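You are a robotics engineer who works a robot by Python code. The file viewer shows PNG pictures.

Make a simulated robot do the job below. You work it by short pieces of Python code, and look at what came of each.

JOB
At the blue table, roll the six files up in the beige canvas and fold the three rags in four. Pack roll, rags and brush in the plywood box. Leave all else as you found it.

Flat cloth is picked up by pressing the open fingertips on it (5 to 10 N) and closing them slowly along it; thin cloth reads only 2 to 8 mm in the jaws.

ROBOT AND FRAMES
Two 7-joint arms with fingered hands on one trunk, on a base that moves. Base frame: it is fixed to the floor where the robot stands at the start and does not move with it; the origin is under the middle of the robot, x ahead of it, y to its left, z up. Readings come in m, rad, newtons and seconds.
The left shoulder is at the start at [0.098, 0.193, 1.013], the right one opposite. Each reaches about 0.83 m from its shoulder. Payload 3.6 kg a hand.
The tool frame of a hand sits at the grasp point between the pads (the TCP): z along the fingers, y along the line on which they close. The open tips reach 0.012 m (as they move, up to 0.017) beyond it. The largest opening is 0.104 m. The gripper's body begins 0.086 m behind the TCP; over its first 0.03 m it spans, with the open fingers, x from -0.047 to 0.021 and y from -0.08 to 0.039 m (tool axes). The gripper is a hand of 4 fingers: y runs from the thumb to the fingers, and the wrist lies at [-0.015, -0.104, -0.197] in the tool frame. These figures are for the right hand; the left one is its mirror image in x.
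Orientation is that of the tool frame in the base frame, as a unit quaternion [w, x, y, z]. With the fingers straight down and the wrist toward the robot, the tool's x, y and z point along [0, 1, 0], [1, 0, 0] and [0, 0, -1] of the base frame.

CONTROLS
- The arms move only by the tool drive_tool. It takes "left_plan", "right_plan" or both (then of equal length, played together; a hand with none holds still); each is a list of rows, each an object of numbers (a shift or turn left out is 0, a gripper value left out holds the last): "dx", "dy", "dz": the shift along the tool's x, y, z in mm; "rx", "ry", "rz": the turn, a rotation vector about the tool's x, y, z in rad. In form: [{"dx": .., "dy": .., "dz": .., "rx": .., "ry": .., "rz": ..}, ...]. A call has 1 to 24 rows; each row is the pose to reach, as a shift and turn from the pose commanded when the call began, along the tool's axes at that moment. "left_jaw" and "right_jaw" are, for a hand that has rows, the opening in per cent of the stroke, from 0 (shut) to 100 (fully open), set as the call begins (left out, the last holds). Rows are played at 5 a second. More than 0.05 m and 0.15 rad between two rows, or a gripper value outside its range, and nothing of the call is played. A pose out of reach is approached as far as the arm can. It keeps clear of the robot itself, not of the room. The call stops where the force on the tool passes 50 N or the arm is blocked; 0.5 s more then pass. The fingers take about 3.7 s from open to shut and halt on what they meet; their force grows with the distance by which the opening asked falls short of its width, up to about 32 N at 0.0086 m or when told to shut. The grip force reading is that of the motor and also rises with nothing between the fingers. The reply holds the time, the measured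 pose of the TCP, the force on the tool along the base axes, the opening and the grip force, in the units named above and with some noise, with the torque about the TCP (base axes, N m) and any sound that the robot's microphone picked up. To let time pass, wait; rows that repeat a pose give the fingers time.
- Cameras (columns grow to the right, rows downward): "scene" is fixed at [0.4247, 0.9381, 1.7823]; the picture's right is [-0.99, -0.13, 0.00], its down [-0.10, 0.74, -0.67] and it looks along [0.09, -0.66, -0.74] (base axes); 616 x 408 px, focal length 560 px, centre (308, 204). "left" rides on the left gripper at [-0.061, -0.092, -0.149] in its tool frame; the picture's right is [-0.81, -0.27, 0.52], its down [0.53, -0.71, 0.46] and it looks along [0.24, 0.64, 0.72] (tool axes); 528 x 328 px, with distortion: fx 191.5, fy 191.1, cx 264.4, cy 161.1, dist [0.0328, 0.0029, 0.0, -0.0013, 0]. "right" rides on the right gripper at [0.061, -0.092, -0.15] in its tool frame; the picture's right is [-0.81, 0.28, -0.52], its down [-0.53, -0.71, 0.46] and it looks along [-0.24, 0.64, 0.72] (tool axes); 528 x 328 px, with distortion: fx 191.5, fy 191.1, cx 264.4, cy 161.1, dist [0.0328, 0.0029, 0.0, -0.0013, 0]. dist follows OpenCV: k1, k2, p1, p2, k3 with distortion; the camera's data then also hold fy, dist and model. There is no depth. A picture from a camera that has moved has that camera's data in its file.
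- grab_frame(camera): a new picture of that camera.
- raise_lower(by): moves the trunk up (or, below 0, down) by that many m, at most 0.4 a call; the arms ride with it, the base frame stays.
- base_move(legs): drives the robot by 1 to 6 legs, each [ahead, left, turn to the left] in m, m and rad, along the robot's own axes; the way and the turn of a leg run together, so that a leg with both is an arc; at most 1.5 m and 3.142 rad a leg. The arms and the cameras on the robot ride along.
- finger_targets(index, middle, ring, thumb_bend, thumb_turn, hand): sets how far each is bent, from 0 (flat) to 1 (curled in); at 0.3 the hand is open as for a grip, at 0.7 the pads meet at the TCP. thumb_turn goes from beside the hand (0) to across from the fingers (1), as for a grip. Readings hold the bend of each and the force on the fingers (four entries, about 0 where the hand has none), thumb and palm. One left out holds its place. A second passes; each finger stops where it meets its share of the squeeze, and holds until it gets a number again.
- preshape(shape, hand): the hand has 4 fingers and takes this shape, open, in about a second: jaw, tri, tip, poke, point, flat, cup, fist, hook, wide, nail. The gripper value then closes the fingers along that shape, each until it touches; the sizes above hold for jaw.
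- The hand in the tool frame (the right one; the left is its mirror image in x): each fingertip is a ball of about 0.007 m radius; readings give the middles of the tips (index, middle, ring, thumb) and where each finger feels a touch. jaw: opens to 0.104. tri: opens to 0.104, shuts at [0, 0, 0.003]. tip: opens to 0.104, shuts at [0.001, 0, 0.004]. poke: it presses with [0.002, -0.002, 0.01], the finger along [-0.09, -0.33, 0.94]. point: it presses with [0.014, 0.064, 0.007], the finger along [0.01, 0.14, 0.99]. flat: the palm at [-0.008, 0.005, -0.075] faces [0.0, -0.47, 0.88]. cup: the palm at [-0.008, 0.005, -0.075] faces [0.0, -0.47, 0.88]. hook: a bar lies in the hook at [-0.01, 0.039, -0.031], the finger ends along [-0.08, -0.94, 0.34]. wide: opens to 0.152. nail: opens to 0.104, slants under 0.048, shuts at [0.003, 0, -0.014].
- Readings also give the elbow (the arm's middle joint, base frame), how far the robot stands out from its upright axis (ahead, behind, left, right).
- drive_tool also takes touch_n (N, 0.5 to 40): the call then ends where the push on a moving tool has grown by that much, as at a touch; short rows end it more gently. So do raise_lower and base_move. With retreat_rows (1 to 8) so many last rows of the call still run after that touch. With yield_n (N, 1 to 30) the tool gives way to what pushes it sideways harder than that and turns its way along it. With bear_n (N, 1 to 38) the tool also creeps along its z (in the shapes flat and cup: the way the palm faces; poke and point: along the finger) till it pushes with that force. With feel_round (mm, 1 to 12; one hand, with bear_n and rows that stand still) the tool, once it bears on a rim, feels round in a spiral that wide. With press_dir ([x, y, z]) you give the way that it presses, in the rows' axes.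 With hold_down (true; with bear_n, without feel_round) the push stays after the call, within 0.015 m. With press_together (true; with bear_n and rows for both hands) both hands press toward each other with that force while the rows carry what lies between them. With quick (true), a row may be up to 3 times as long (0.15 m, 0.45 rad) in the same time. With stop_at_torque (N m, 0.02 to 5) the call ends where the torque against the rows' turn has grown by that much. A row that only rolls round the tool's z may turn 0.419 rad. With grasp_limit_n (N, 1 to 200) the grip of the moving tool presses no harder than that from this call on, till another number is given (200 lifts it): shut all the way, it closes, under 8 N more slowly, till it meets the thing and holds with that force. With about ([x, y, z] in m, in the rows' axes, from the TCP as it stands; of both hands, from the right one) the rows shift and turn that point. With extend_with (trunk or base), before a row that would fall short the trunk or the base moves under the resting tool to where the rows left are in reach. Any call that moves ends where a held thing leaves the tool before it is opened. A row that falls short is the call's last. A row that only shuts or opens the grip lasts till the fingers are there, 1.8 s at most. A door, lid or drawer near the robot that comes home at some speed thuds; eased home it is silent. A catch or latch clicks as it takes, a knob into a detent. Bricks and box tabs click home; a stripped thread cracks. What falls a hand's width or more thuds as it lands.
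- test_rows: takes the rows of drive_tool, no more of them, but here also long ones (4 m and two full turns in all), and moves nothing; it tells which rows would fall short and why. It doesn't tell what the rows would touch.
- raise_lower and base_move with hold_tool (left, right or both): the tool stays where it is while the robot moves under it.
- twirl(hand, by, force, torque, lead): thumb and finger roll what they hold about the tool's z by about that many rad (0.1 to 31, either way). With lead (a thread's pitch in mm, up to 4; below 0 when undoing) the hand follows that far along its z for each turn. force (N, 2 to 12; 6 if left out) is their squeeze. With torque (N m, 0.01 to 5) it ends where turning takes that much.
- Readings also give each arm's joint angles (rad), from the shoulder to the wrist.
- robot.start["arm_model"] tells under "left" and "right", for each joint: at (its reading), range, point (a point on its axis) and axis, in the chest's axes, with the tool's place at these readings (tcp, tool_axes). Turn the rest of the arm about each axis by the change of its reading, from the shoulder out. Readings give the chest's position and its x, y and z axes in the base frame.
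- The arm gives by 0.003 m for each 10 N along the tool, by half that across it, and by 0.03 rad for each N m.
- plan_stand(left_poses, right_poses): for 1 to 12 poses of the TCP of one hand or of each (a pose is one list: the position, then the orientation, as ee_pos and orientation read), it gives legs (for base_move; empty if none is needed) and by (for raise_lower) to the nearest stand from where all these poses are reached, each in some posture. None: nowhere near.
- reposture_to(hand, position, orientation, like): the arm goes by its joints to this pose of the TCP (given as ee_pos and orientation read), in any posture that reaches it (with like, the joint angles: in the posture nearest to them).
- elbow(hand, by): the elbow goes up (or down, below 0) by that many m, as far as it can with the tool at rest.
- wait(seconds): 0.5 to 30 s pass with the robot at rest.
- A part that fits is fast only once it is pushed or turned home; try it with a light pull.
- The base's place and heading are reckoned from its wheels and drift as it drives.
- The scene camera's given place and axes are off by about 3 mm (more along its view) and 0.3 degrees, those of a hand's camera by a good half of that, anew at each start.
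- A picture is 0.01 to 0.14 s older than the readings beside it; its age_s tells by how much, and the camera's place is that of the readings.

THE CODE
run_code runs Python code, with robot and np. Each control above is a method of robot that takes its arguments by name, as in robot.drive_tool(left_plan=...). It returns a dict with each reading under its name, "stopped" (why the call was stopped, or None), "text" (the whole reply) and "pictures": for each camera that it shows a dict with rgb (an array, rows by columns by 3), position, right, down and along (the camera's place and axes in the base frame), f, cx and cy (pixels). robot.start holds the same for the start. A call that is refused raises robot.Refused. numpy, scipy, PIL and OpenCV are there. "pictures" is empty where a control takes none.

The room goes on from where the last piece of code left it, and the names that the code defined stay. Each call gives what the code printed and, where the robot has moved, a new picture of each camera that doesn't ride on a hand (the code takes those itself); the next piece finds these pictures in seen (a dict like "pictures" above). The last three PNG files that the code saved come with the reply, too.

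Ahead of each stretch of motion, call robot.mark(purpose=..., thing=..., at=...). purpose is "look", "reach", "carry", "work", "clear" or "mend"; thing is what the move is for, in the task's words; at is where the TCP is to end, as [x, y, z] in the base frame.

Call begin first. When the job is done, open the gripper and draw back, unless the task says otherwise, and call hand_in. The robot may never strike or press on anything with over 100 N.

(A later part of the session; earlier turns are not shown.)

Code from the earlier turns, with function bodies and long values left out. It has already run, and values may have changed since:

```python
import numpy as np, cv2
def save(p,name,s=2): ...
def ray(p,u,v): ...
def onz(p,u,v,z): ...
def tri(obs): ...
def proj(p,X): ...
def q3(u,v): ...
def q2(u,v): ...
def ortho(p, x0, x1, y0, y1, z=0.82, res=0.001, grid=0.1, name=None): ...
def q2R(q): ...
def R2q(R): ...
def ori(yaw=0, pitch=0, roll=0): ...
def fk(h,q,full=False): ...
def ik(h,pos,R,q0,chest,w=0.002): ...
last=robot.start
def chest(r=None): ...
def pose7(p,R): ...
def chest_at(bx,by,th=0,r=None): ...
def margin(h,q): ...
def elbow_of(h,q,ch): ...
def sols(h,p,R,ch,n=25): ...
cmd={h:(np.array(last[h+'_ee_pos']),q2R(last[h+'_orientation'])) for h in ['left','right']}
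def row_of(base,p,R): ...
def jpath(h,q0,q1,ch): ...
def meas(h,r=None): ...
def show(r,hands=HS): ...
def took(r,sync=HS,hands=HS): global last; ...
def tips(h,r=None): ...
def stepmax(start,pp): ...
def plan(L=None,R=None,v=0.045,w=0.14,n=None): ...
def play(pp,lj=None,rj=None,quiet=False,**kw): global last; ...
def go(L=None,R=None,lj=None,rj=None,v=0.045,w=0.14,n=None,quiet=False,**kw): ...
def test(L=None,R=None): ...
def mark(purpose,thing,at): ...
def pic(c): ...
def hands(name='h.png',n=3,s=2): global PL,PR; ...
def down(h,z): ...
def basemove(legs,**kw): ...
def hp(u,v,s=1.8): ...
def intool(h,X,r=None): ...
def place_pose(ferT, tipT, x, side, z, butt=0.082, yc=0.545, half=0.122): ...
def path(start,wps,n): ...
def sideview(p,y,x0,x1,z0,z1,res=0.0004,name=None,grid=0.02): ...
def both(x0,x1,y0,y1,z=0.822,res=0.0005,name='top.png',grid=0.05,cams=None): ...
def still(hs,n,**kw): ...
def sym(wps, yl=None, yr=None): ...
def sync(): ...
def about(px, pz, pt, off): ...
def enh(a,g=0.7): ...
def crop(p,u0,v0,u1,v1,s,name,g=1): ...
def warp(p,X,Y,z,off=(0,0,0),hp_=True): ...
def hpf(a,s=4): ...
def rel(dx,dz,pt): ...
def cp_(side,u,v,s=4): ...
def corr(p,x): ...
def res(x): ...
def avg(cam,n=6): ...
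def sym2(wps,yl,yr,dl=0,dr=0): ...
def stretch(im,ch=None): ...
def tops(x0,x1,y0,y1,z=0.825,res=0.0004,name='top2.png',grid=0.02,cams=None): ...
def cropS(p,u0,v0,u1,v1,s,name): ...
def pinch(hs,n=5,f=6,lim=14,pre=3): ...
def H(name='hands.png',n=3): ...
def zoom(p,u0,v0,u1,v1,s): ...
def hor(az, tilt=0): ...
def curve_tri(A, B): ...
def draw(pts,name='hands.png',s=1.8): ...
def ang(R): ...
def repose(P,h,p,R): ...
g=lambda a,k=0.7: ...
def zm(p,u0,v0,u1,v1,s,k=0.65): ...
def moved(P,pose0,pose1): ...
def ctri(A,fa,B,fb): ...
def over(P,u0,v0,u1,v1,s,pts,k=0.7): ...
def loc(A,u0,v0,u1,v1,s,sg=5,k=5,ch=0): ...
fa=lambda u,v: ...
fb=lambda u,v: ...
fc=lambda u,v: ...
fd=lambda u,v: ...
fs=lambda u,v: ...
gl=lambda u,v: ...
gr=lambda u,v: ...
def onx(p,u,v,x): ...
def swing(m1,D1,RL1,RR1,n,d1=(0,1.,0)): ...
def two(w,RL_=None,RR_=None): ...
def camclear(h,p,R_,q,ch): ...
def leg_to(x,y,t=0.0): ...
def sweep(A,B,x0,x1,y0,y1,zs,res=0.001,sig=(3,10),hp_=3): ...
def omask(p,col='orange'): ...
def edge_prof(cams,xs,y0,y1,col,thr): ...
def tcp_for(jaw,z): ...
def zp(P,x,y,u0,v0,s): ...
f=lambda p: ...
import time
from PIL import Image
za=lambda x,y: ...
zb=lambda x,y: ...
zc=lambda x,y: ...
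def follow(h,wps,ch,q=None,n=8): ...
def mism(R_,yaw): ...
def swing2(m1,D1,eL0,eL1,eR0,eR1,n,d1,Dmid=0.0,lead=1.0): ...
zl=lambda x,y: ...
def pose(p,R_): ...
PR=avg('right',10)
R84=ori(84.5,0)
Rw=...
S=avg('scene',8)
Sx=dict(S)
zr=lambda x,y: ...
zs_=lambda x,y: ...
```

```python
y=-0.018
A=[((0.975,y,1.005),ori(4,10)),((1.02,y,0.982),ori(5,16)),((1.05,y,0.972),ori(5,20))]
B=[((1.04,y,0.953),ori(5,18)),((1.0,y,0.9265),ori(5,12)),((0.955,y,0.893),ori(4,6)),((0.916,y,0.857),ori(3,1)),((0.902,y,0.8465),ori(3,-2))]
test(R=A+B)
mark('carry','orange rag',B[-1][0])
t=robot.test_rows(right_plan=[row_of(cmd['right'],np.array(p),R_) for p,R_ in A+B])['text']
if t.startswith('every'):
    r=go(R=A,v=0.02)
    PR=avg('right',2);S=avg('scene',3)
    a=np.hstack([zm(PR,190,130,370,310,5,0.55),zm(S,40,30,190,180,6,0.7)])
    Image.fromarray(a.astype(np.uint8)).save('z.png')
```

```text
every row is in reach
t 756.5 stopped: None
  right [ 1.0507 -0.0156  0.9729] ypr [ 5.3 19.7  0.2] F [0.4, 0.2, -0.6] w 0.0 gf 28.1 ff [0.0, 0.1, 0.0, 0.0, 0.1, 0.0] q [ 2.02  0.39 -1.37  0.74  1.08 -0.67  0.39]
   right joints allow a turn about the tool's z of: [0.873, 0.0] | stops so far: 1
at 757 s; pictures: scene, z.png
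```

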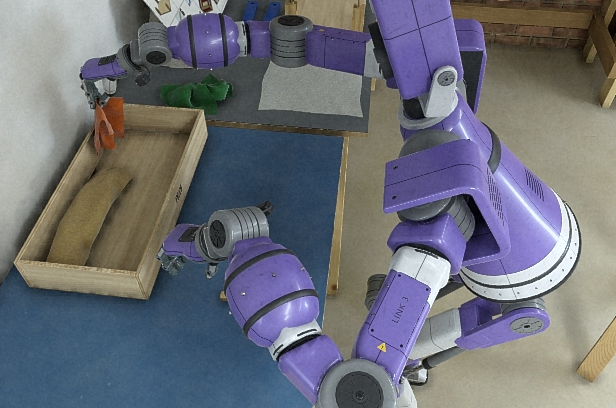

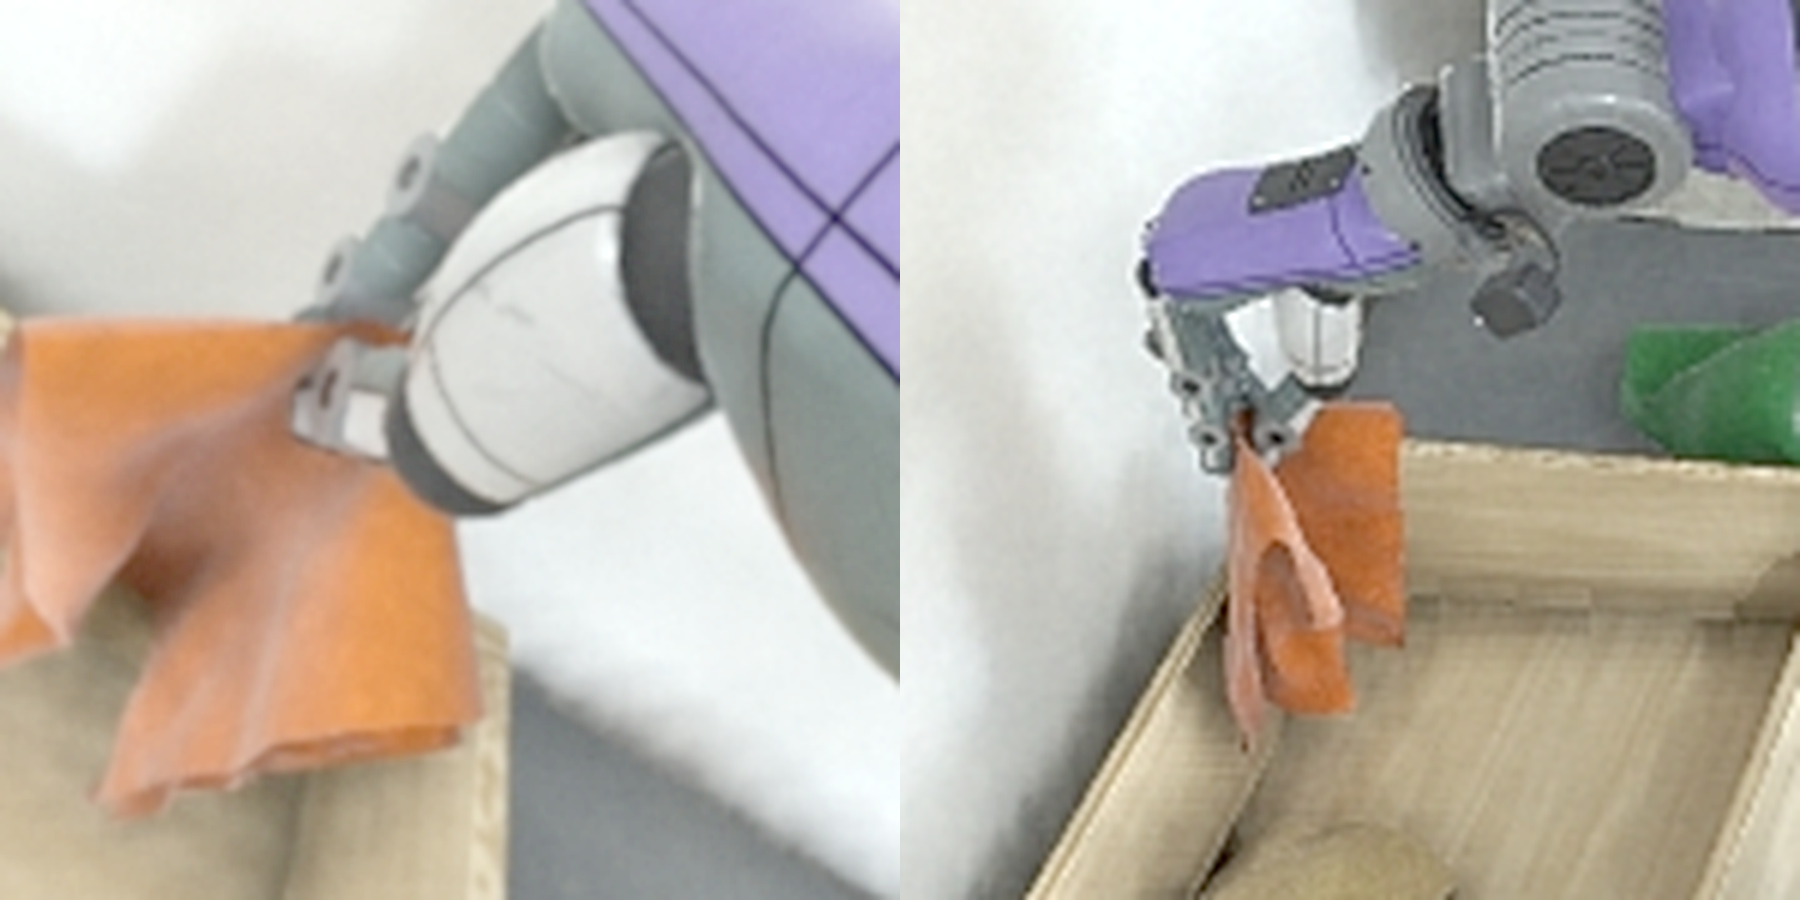

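```python
r=go(R=B[:2]+[((0.975,y,0.908),ori(4.5,9))],v=0.018)
PR=avg('right',3);S=avg('scene',5)
Image.fromarray(np.hstack([zm(PR,170,130,350,310,5,0.55),zm(S,70,70,170,170,9,0.7)]).astype(np.uint8)).save('z.png')
```

```text
t 759.0 stopped: None
  right [ 0.9757 -0.0165  0.9088] ypr [ 4.7  9.1 -0.2] F [0.4, 0.4, -0.4] w 0.0 gf 27.8 ff [0.1, 0.1, 0.0, 0.0, 0.0, 0.1] q [ 1.96  0.58 -1.45  1.13  1.   -0.86  0.64]
   right joints allow a turn about the tool's z of: [1.222, -0.873] | stops so far: 1
at 759 s; pictures: scene, z.png
```

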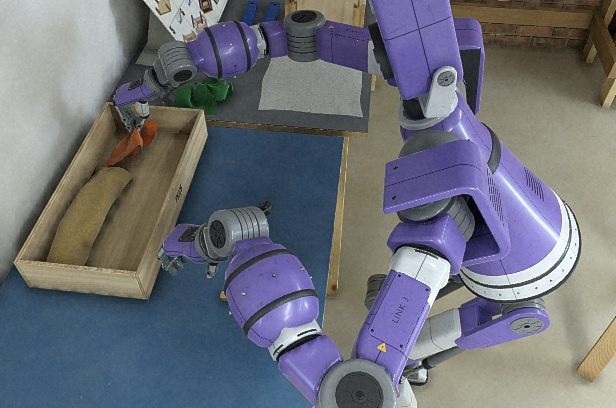

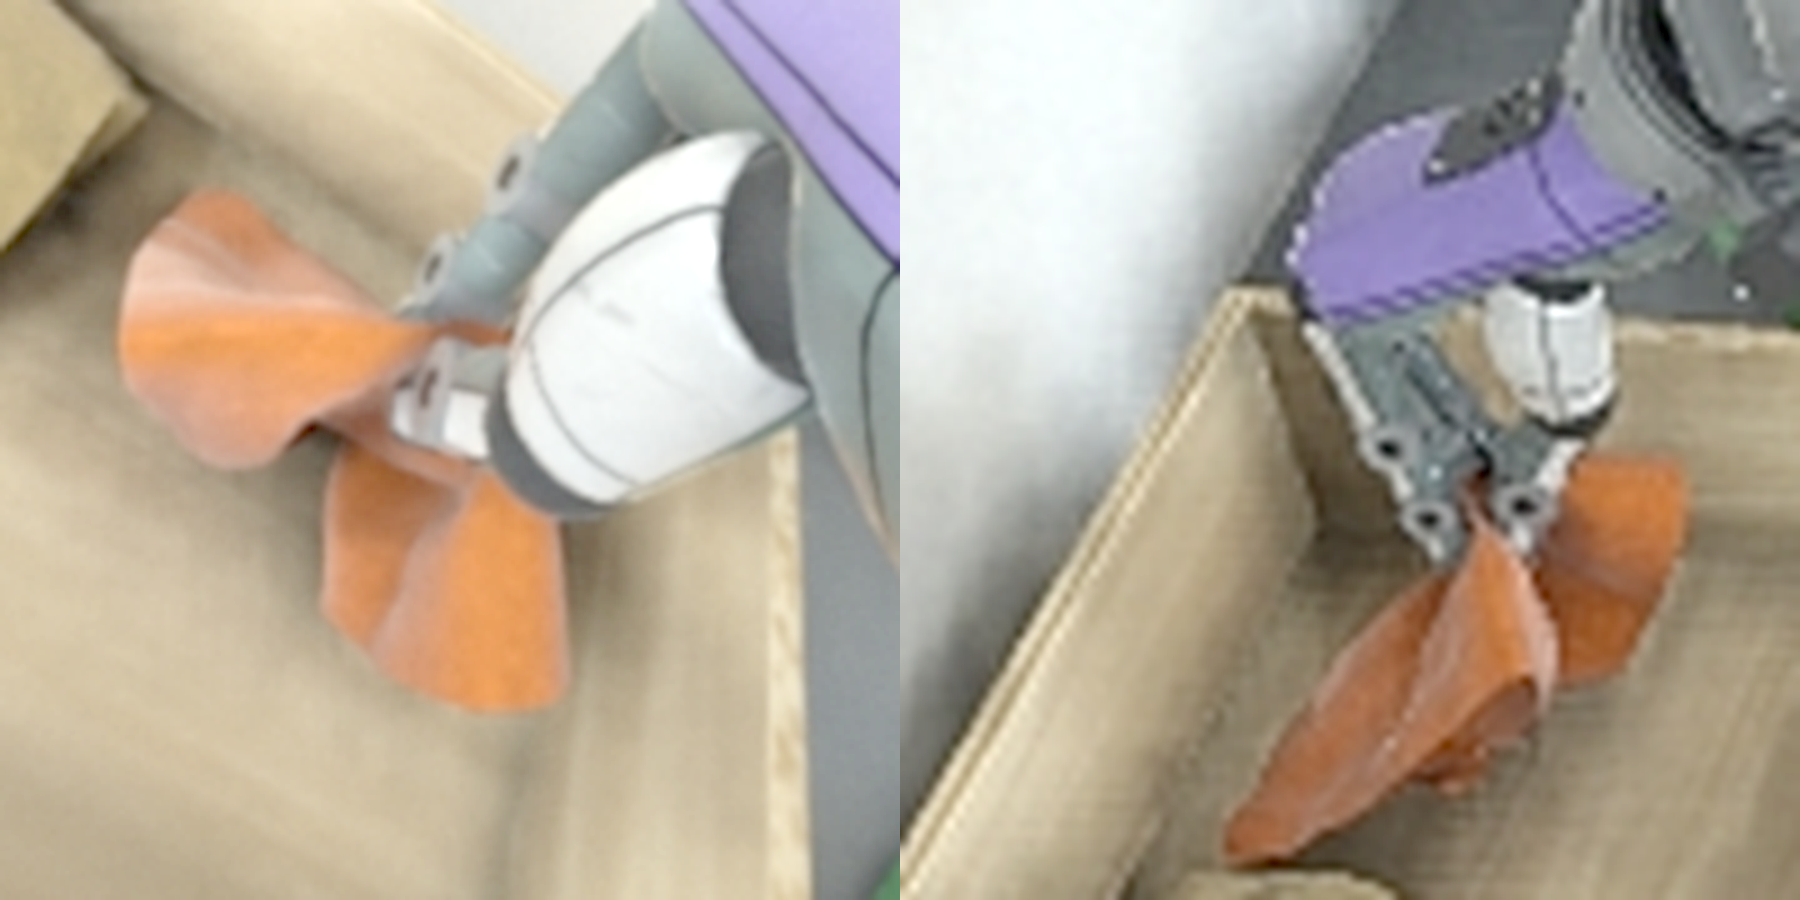

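```python
PR=avg('right',12);S=avg('scene',14);Sx=dict(S);Sx['position']=np.array(S['position'])+[0.002,0.011,0]
zr=lambda x,y: zp(PR,x,y,170,130,5); zs_=lambda x,y: zp(Sx,x-900,y,70,70,9)
for n_,a,b in [('top+y',(120,330),(1520,680)),('pucker',(230,465),(1470,785)),('pucker2',(230,465),(1520,745)),('top-y',(565,695),(1680,465)),('low-y',(325,600),(1620,675)),('low-y2',(335,460),(1560,685)),('fing+y',(215,195),(1235,860))]:
    x,e=tri([zr(*a),zs_(*b)]);print(n_,x.round(3),e)
Image.fromarray(np.hstack([zm(PR,185,160,295,280,8,0.5),zm(S,100,110,165,175,14.77,0.6)[:960]]).astype(np.uint8)).save('z.png')
```

```text
top+y [0.946 0.035 0.901] [0.0001, 0.0001]
pucker [ 0.989 -0.007  0.817] [0.0052, 0.0052]
pucker2 [ 0.972 -0.003  0.84 ] [0.0013, 0.0013]
top-y [ 0.939 -0.067  0.89 ] [0.0006, 0.0006]
low-y [ 0.956 -0.036  0.839] [0.0001, 0.0001]
low-y2 [ 0.971 -0.02   0.852] [0.0062, 0.0062]
fing+y [1.044 0.036 0.826] [0.0008, 0.0008]
at 759 s; pictures: z.png
```

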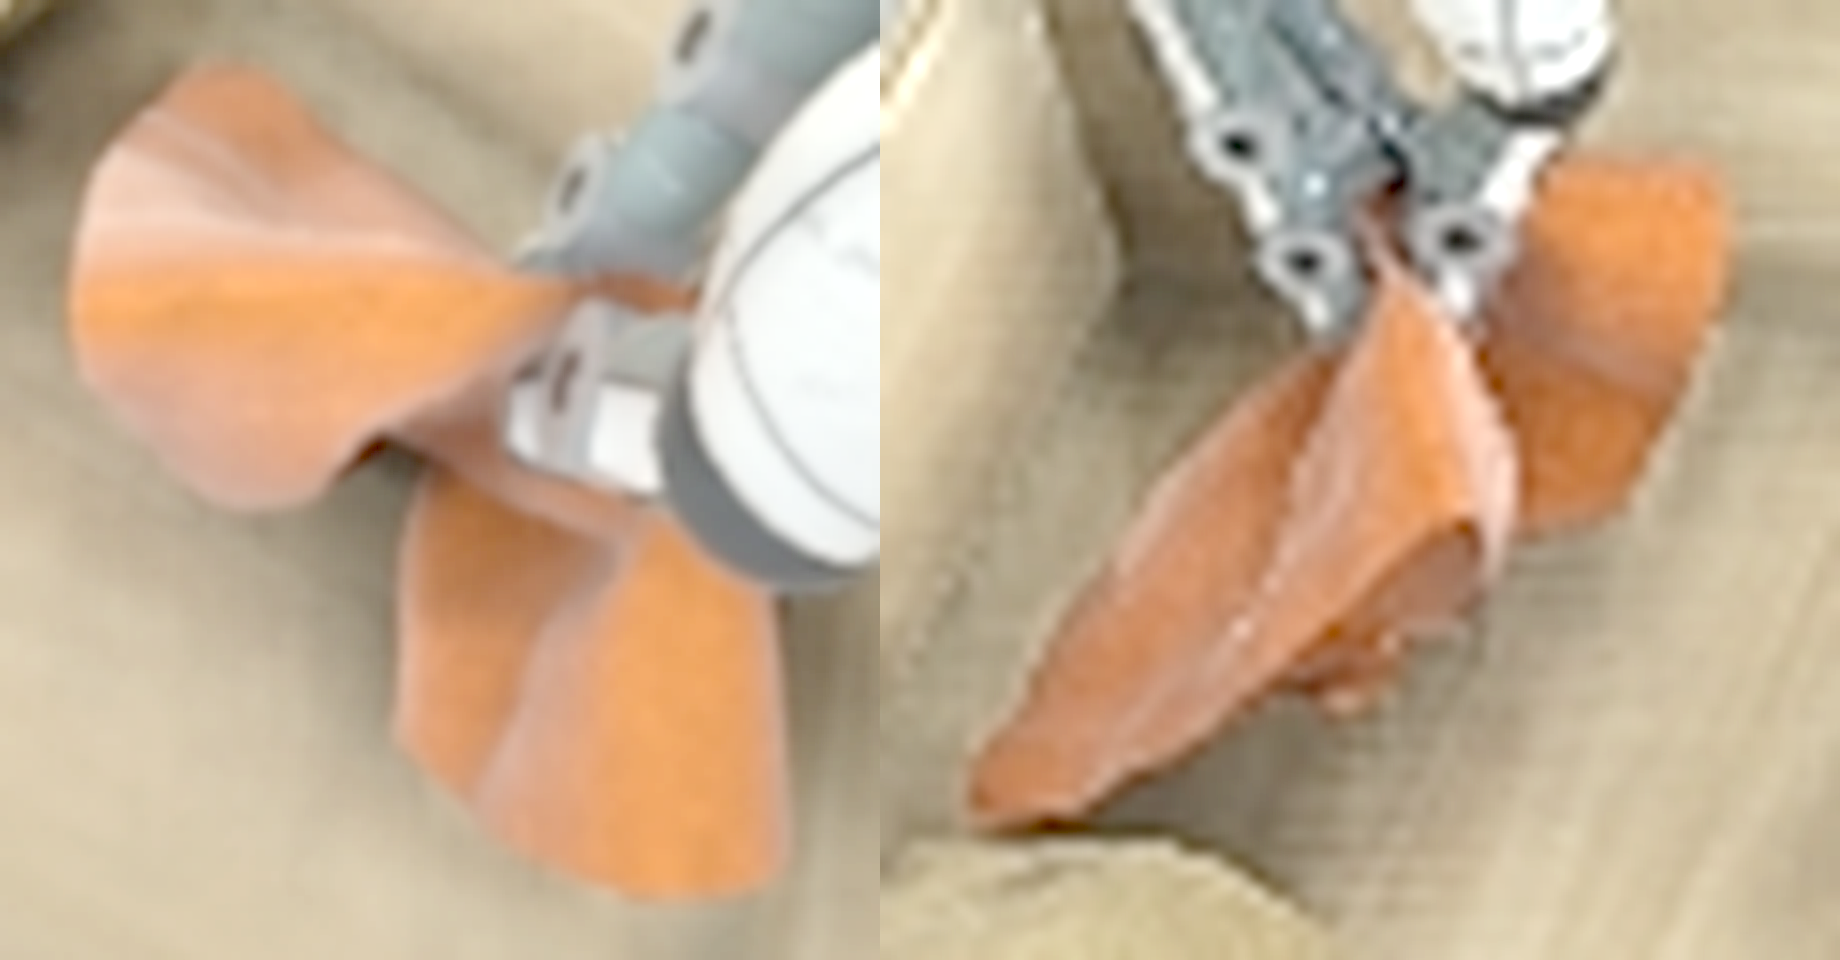

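```python
y=-0.018
A=[((0.99,y,0.95),ori(4,9)),((0.965,y,1.02),ori(4,6)),((0.90,y,1.052),ori(4,3)),((0.825,y,1.048),ori(4,0)),((0.792,y,1.025),ori(4,0)),((0.792,y,0.985),ori(4,0))]
B=[((0.825,y,0.95),ori(4,-4)),((0.868,y,0.932),ori(4,-8)),((0.90,y,0.907),ori(3,-8)),((0.93,y,0.878),ori(3,-6)),((0.96,y,0.857),ori(2,-3)),((0.985,y,0.8475),ori(2,0))]
t=robot.test_rows(right_plan=[row_of(cmd['right'],np.array(p),R_) for p,R_ in A+B])['text'];print(t[:200])
if t.startswith('every'):
    mark('mend','orange rag',B[-1][0])
    r=go(R=A,v=0.022)
    PR=avg('right',3);S=avg('scene',5)
    Image.fromarray(np.hstack([zm(PR,170,130,350,310,5,0.55),zm(S,150,60,260,170,8.19,0.7)[:900]]).astype(np.uint8)).save('z.png')
```

```text
every row is in reach
right fingertips at the last pose, as now bent (base frame): [[0.989, -0.01, 0.844], [0.984, -0.029, 0.845], [0.987, -0.044, 0.848], [0.977, -0.017, 0.845]]
t 763.3 stopped: None
  right [ 0.793 -0.017  0.985] ypr [4.1 0.  0.2] F [0.4, 0.4, -0.5] w 0.0 gf 27.8 ff [0.0, 0.1, 0.0, 0.0, 0.1, 0.1] q [ 2.13  0.97 -1.44  1.95  1.13 -1.31  0.94]
   right joints allow a turn about the tool's z of: [2.618, -2.618] | stops so far: 1
at 764 s; pictures: scene, z.png
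```

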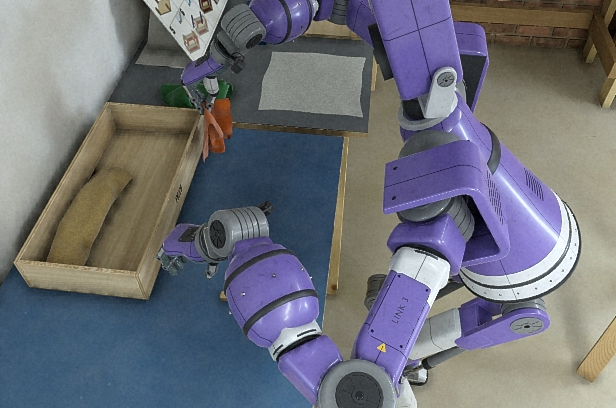

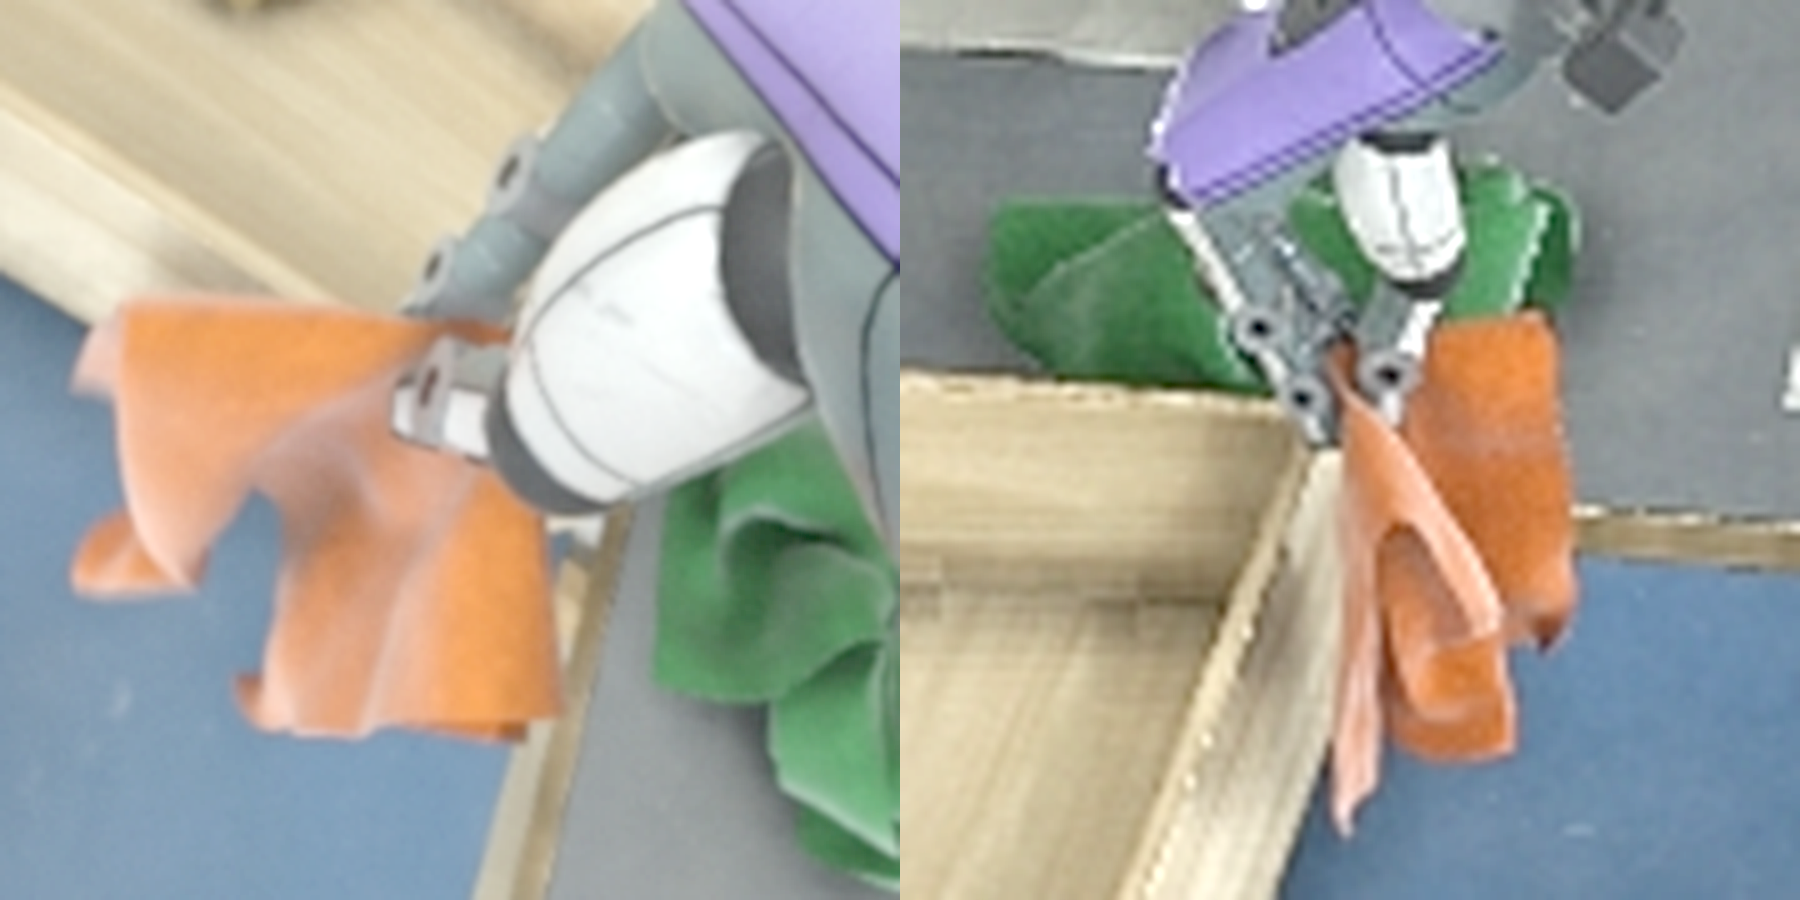

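```python
r=go(R=B[:3],v=0.016)
PR=avg('right',4);S=avg('scene',6)
Image.fromarray(np.hstack([zm(PR,170,148,350,328,5,0.55),zm(S,110,70,220,180,8.19,0.7)[:900]]).astype(np.uint8)).save('z.png')
```

```text
t 766.9 stopped: None
  right [ 0.9009 -0.017   0.9076] ypr [ 3.5 -7.9 -0. ] F [0.6, 0.2, -0.4] w 0.0 gf 28.2 ff [0.0, 0.0, 0.1, 0.0, 0.0, 0.0] q [ 2.02  0.63 -1.48  1.26  1.2  -1.17  0.62]
   right joints allow a turn about the tool's z of: [1.396, -1.047] | stops so far: 1
at 767 s; pictures: scene, z.png
```

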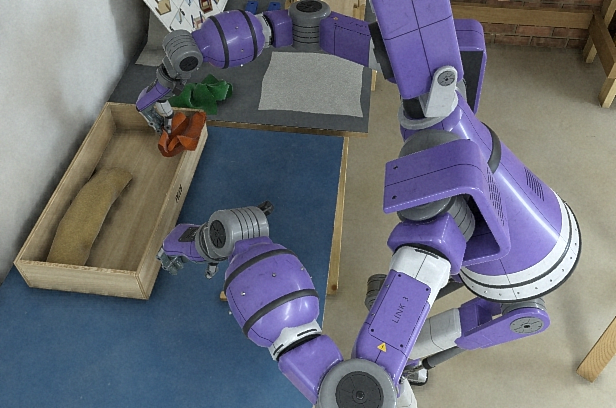

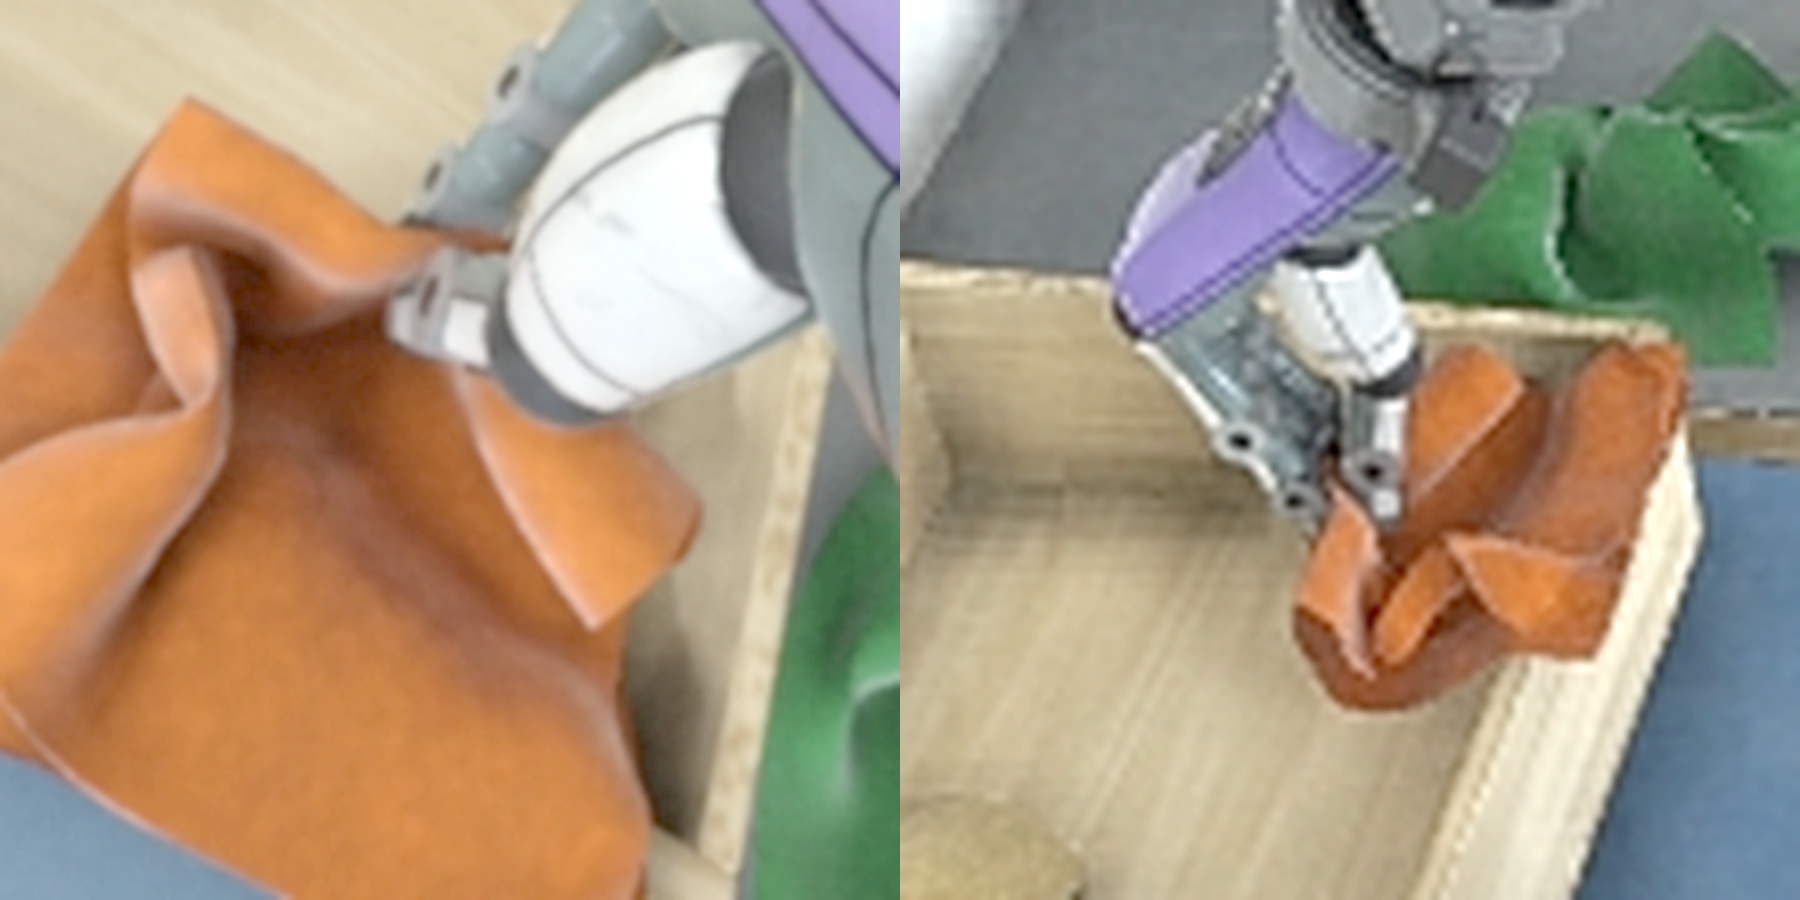

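```python
B2=[((0.935,y,0.886),ori(3,-6)),((0.966,y,0.863),ori(2,-3)),((0.99,y,0.8485),ori(2,0))]
r=go(R=B2,v=0.014)
time.sleep(1.5);PR=avg('right',4);S=avg('scene',6)
Image.fromarray(np.hstack([zm(PR,150,128,350,328,4.5,0.55),zm(S,90,80,200,190,8.19,0.7)[:900]]).astype(np.uint8)).save('z.png')
```

```text
t 769.5 stopped: None
  right [ 0.9911 -0.0164  0.849 ] ypr [ 2.3 -0.1  0.1] F [0.1, 0.2, 0.0] w 0.0 gf 27.7 ff [0.1, 0.1, 0.0, 0.1, 0.0, 0.0] q [ 1.91  0.34 -1.42  0.66  1.18 -0.86  0.36]
   right joints allow a turn about the tool's z of: [0.698, -0.175] | stops so far: 1
at 770 s; pictures: scene, z.png
```

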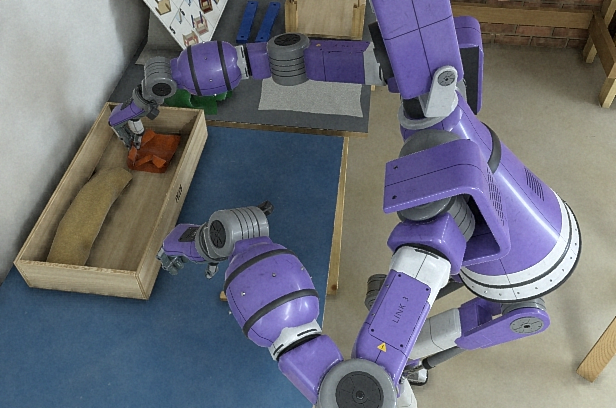

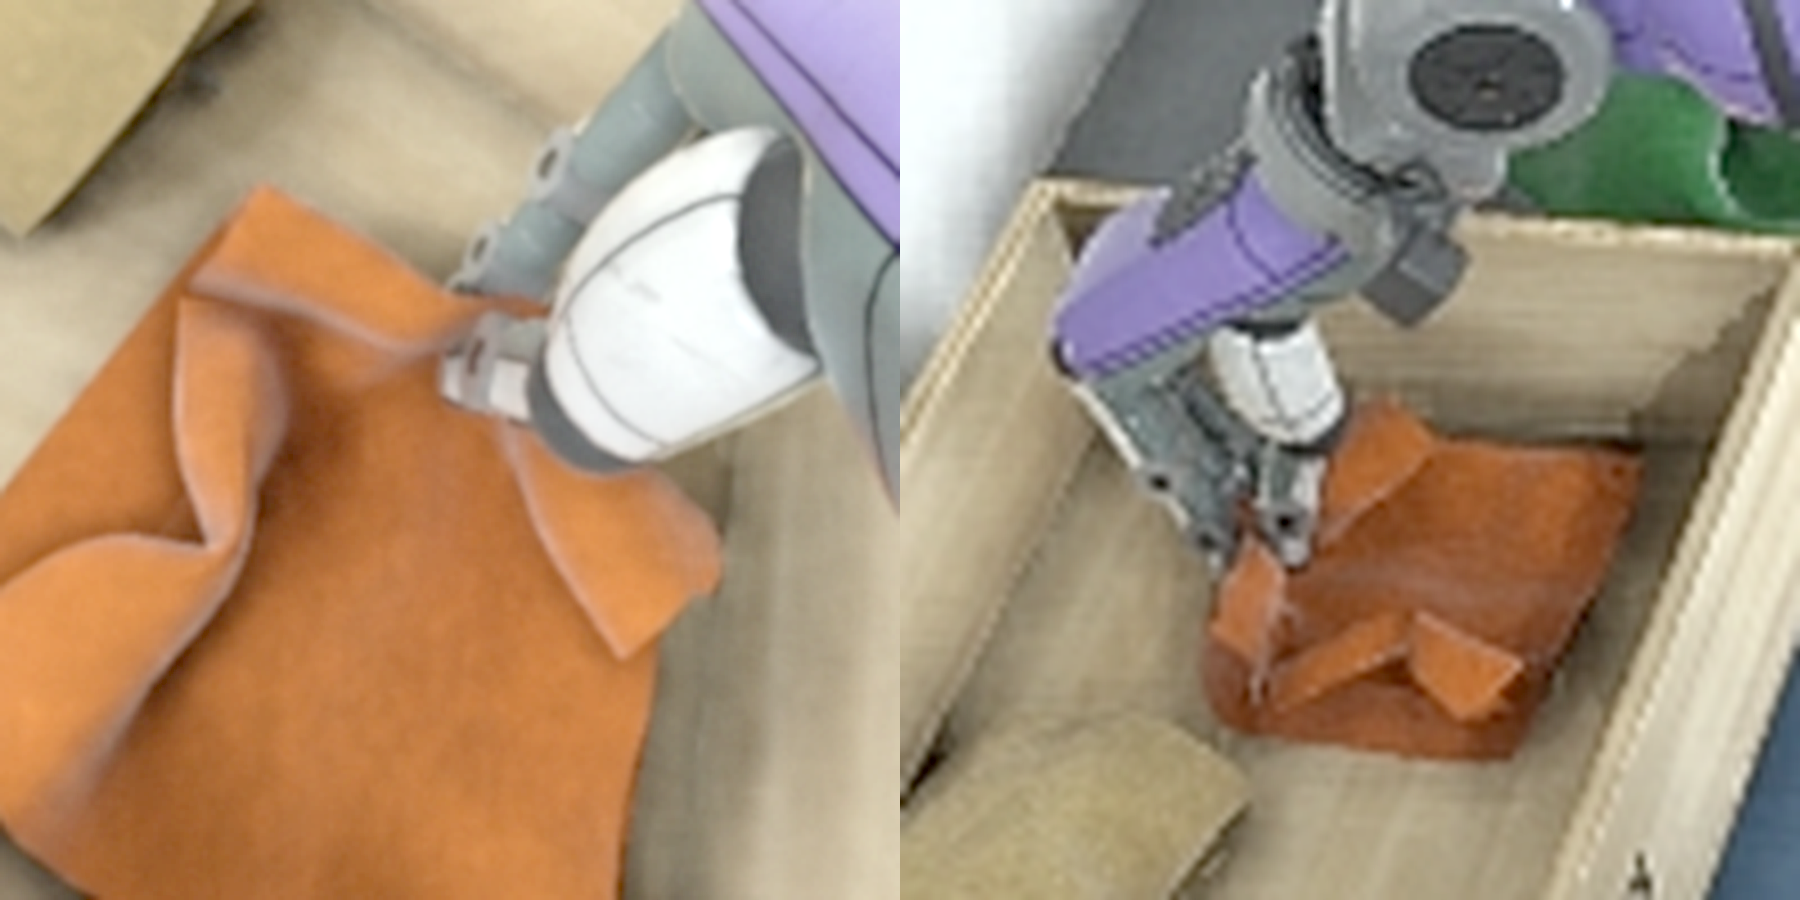

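```python
mark('clear','orange rag',[0.97,y,0.93])
r=go(R=[((1.008,y,0.8485),ori(2,6))],n=6,rj=30,quiet=True)
r=go(R=[((1.014,y,0.853),ori(2,9)),((1.01,y,0.885),ori(2,10)),((0.975,y,0.925),ori(2,5))],v=0.016)
time.sleep(2);PR=avg('right',6);S=avg('scene',10)
Image.fromarray(np.hstack([zm(PR,150,128,350,328,4.5,0.55),zm(S,100,100,190,190,10,0.7)[:900]]).astype(np.uint8)).save('z.png')
```

```text
t 773.6 stopped: None
  right [ 0.9757 -0.0167  0.9255] ypr [2.2 5.2 0.1] F [0.6, 0.3, -0.5] w 0.0329 gf 0.1 ff [0.0, 0.0, 0.1, 0.0, 0.0, 0.0] q [ 2.01  0.53 -1.46  1.06  1.08 -0.95  0.61]
   right joints allow a turn about the tool's z of: [1.047, -0.698] | stops so far: 1
at 774 s; pictures: scene, z.png
```

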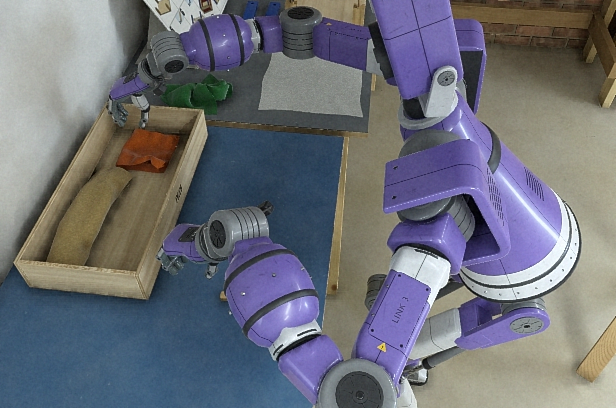

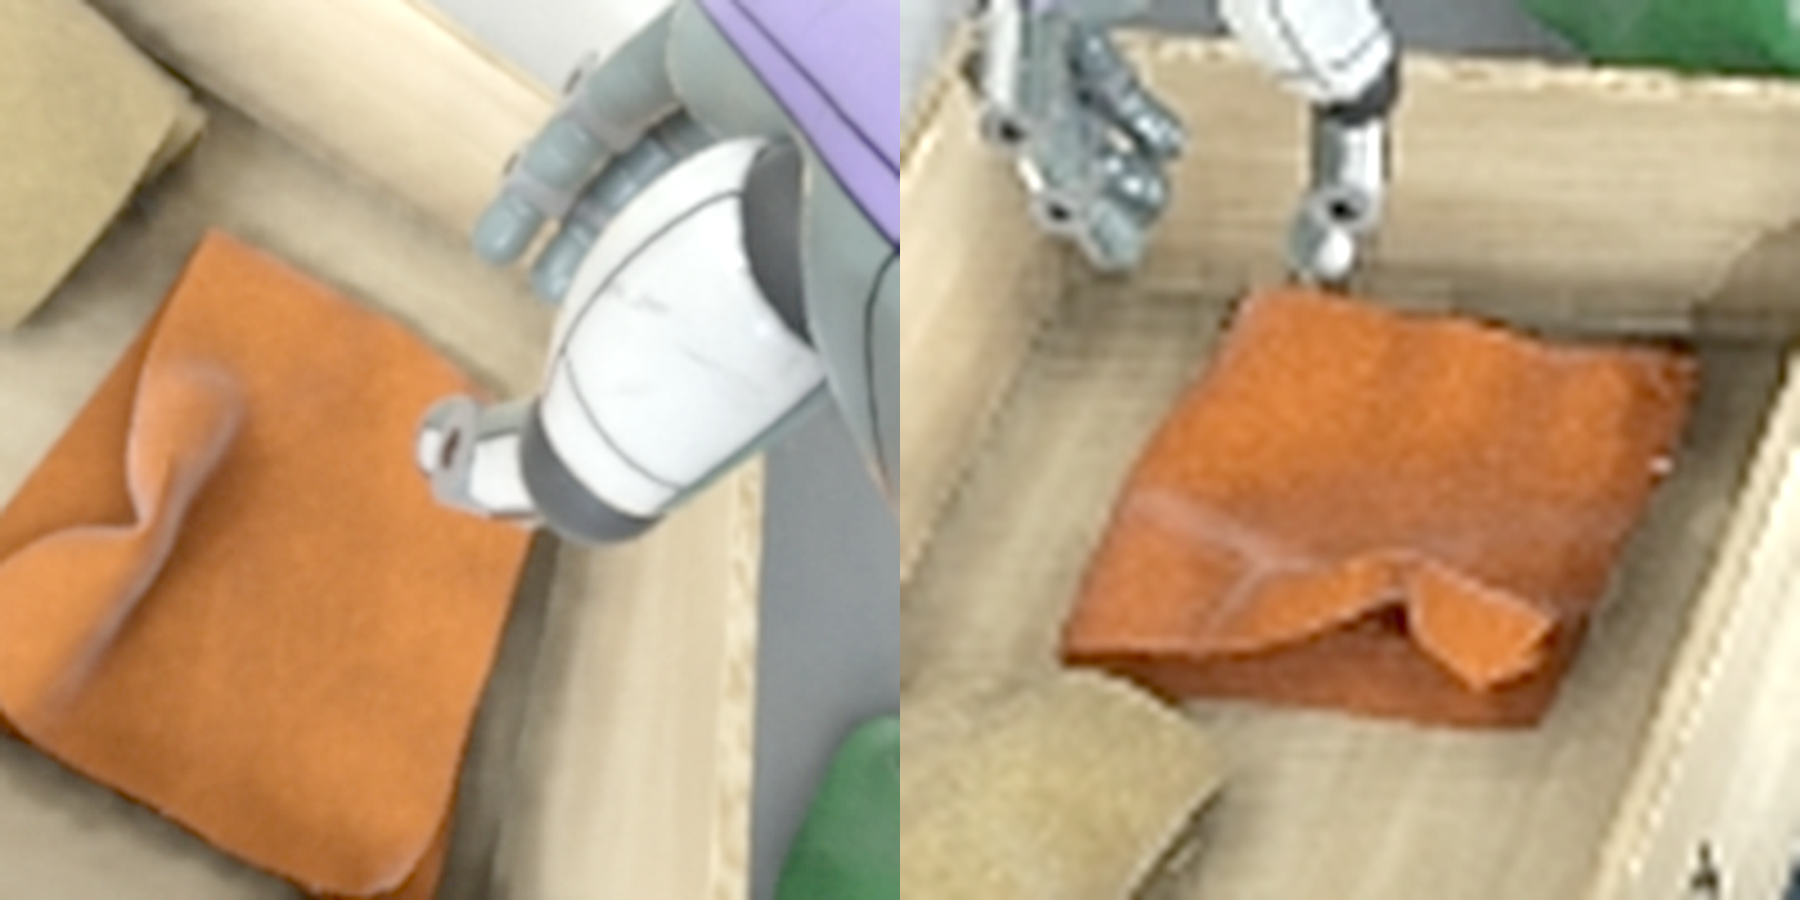

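```python
PR=avg('right',10);S=avg('scene',14);Sx=dict(S);Sx['position']=np.array(S['position'])+[0.002,0.011,0]
zr=lambda x,y: zp(PR,x,y,150,128,4.5); zs_=lambda x,y: zp(Sx,x-900,y,100,100,10)
for n_,a,b in [('fold+y',(212,232),(1063,655)),('puck',(140,525),(1400,600)),('ridge',(240,410),(1270,570)),('-y near',(385,890),(1690,355))]:
    x,e=tri([zr(*a),zs_(*b)]);print(n_,x.round(3),e)
H(n=6)
Image.fromarray(np.hstack([np.array(stretch(ortho(p,0.82,1.08,-0.12,0.12,z=0.834,res=0.0003,grid=0.02))) for p in (PR,Sx)])).save('s0.png')
```

```text
fold+y [1.015 0.042 0.835] [0.0003, 0.0003]
puck [0.937 0.017 0.839] [0.0011, 0.0011]
ridge [0.973 0.01  0.838] [0.0013, 0.0013]
-y near [ 0.892 -0.067  0.849] [0.0033, 0.0033]
at 774 s; pictures: hands.png, s0.png
```

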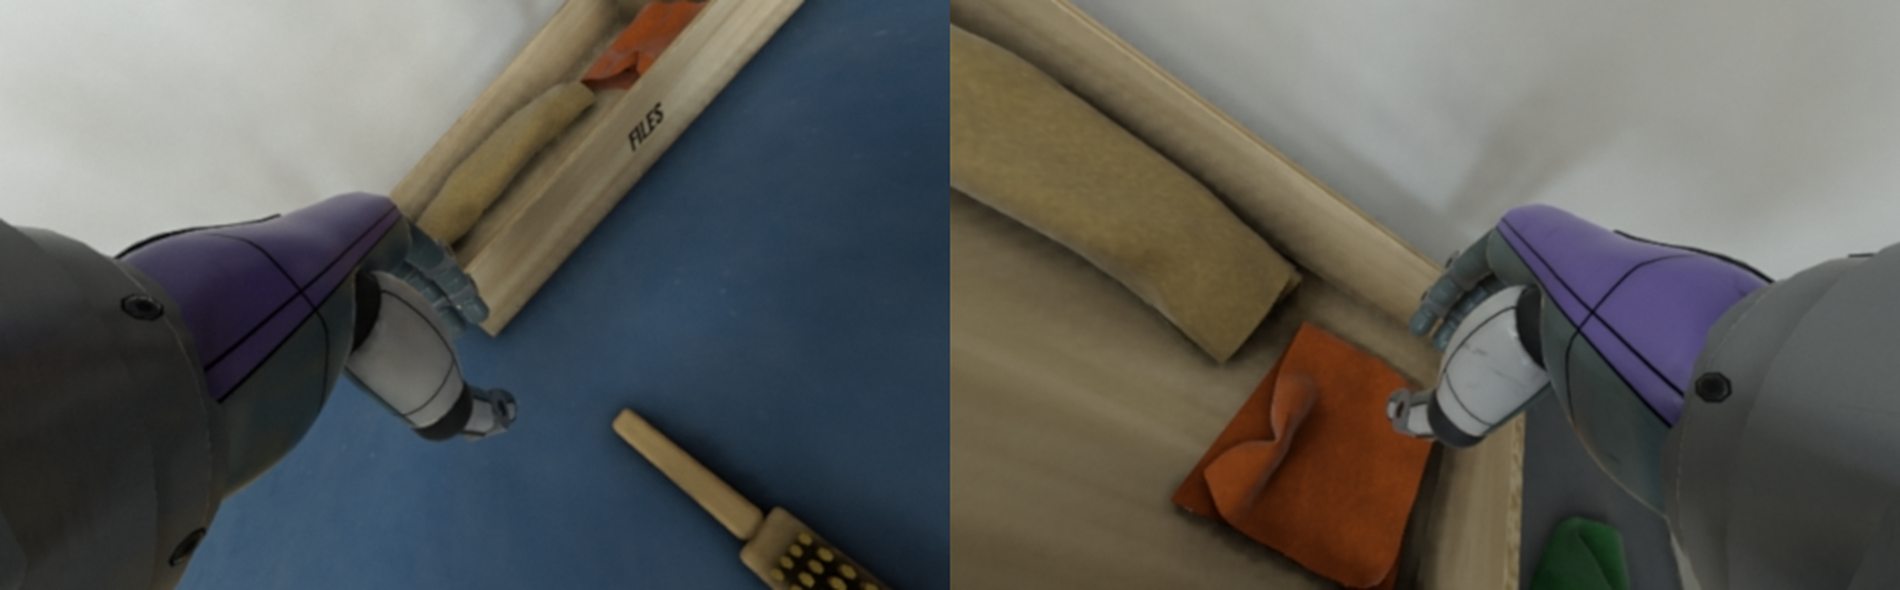

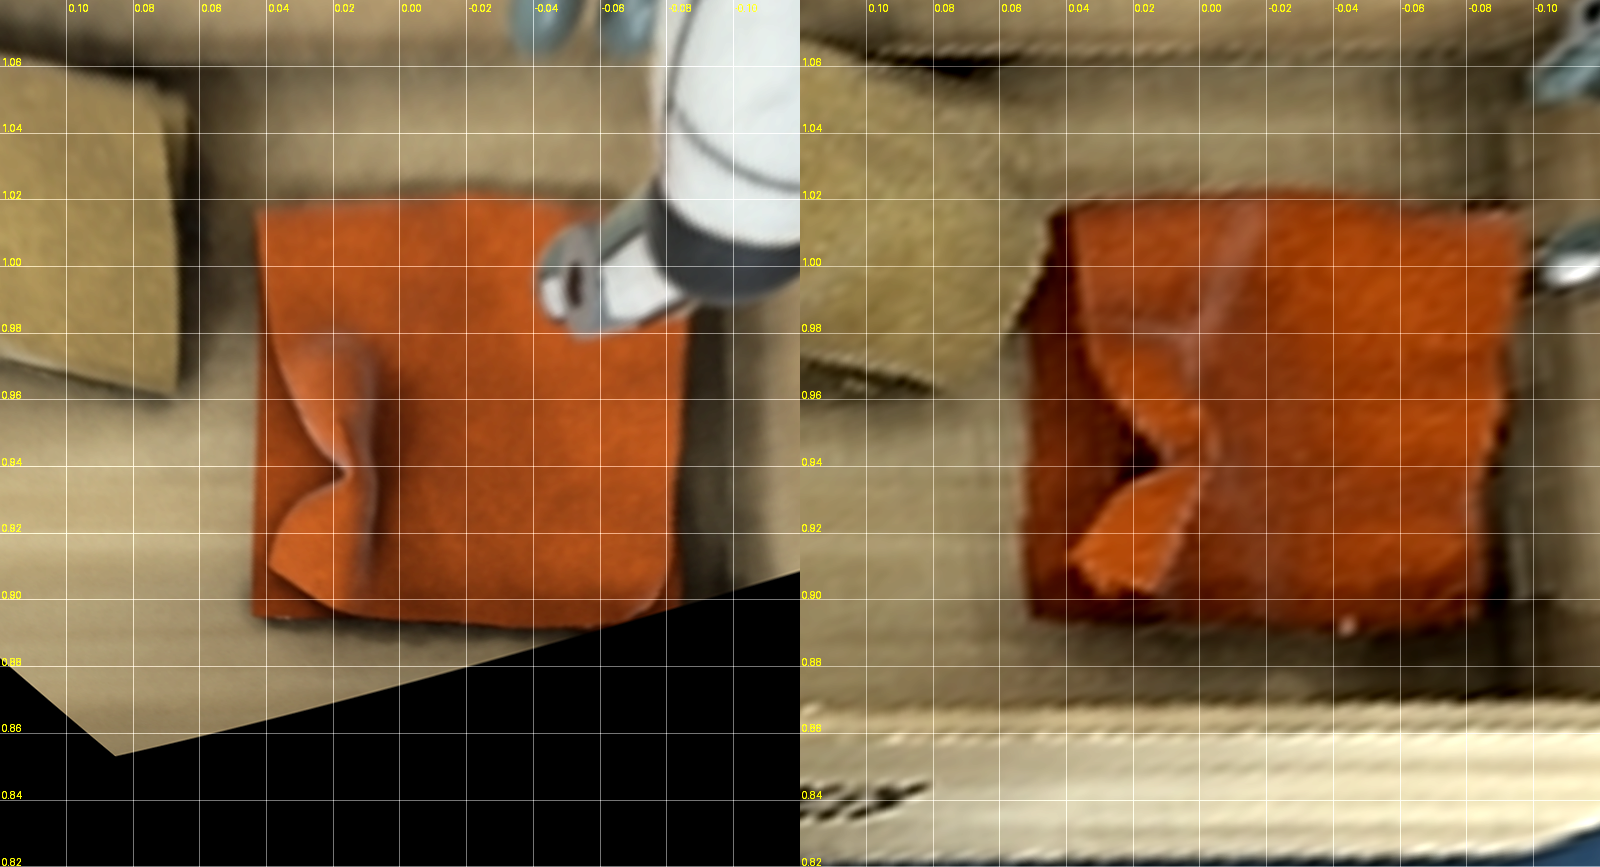

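```python
sync()
mark('reach','teal rag',[0.62,1.0,0.84])
Lw=[((0.695,0.385,0.965),ori(-55,10)),((0.68,0.37,0.97),ori(-90,15))]
Rw=[((0.90,0.02,0.965),ori(2,3)),((0.77,0.11,0.985),ori(5,0))]
test(L=Lw,R=Rw)
go(L=Lw,R=Rw,lj=40,quiet=True)
basemove([leg_to(0.17,0.85)])
print(last['robot x, y, heading'])
H(n=8)
```

```text
every row is in reach
t 783.6 stopped: None
  left [0.6175 1.057  0.97  ] ypr [-89.7  15.2  -0.1] F [0.3, -0.1, -0.7] w 0.0422 gf 0.2 ff [0.1, 0.0, 0.0, 0.0, 0.0, 0.1] q [ 1.52  1.17 -0.84  1.81  2.17 -1.31 -1.03]
  right [0.7109 0.7981 0.9857] ypr [ 5.4 -0.2 -0.2] F [0.4, 0.4, -0.6] w 0.0329 gf 0.0 ff [0.1, 0.0, 0.0, 0.0, 0.0, 0.0] q [ 2.17  0.65 -1.48  1.98  1.06 -1.46  1.25]
   stops so far: 1
[0.1741, 0.8541, 0.001]
at 784 s; pictures: scene, hands.png
```

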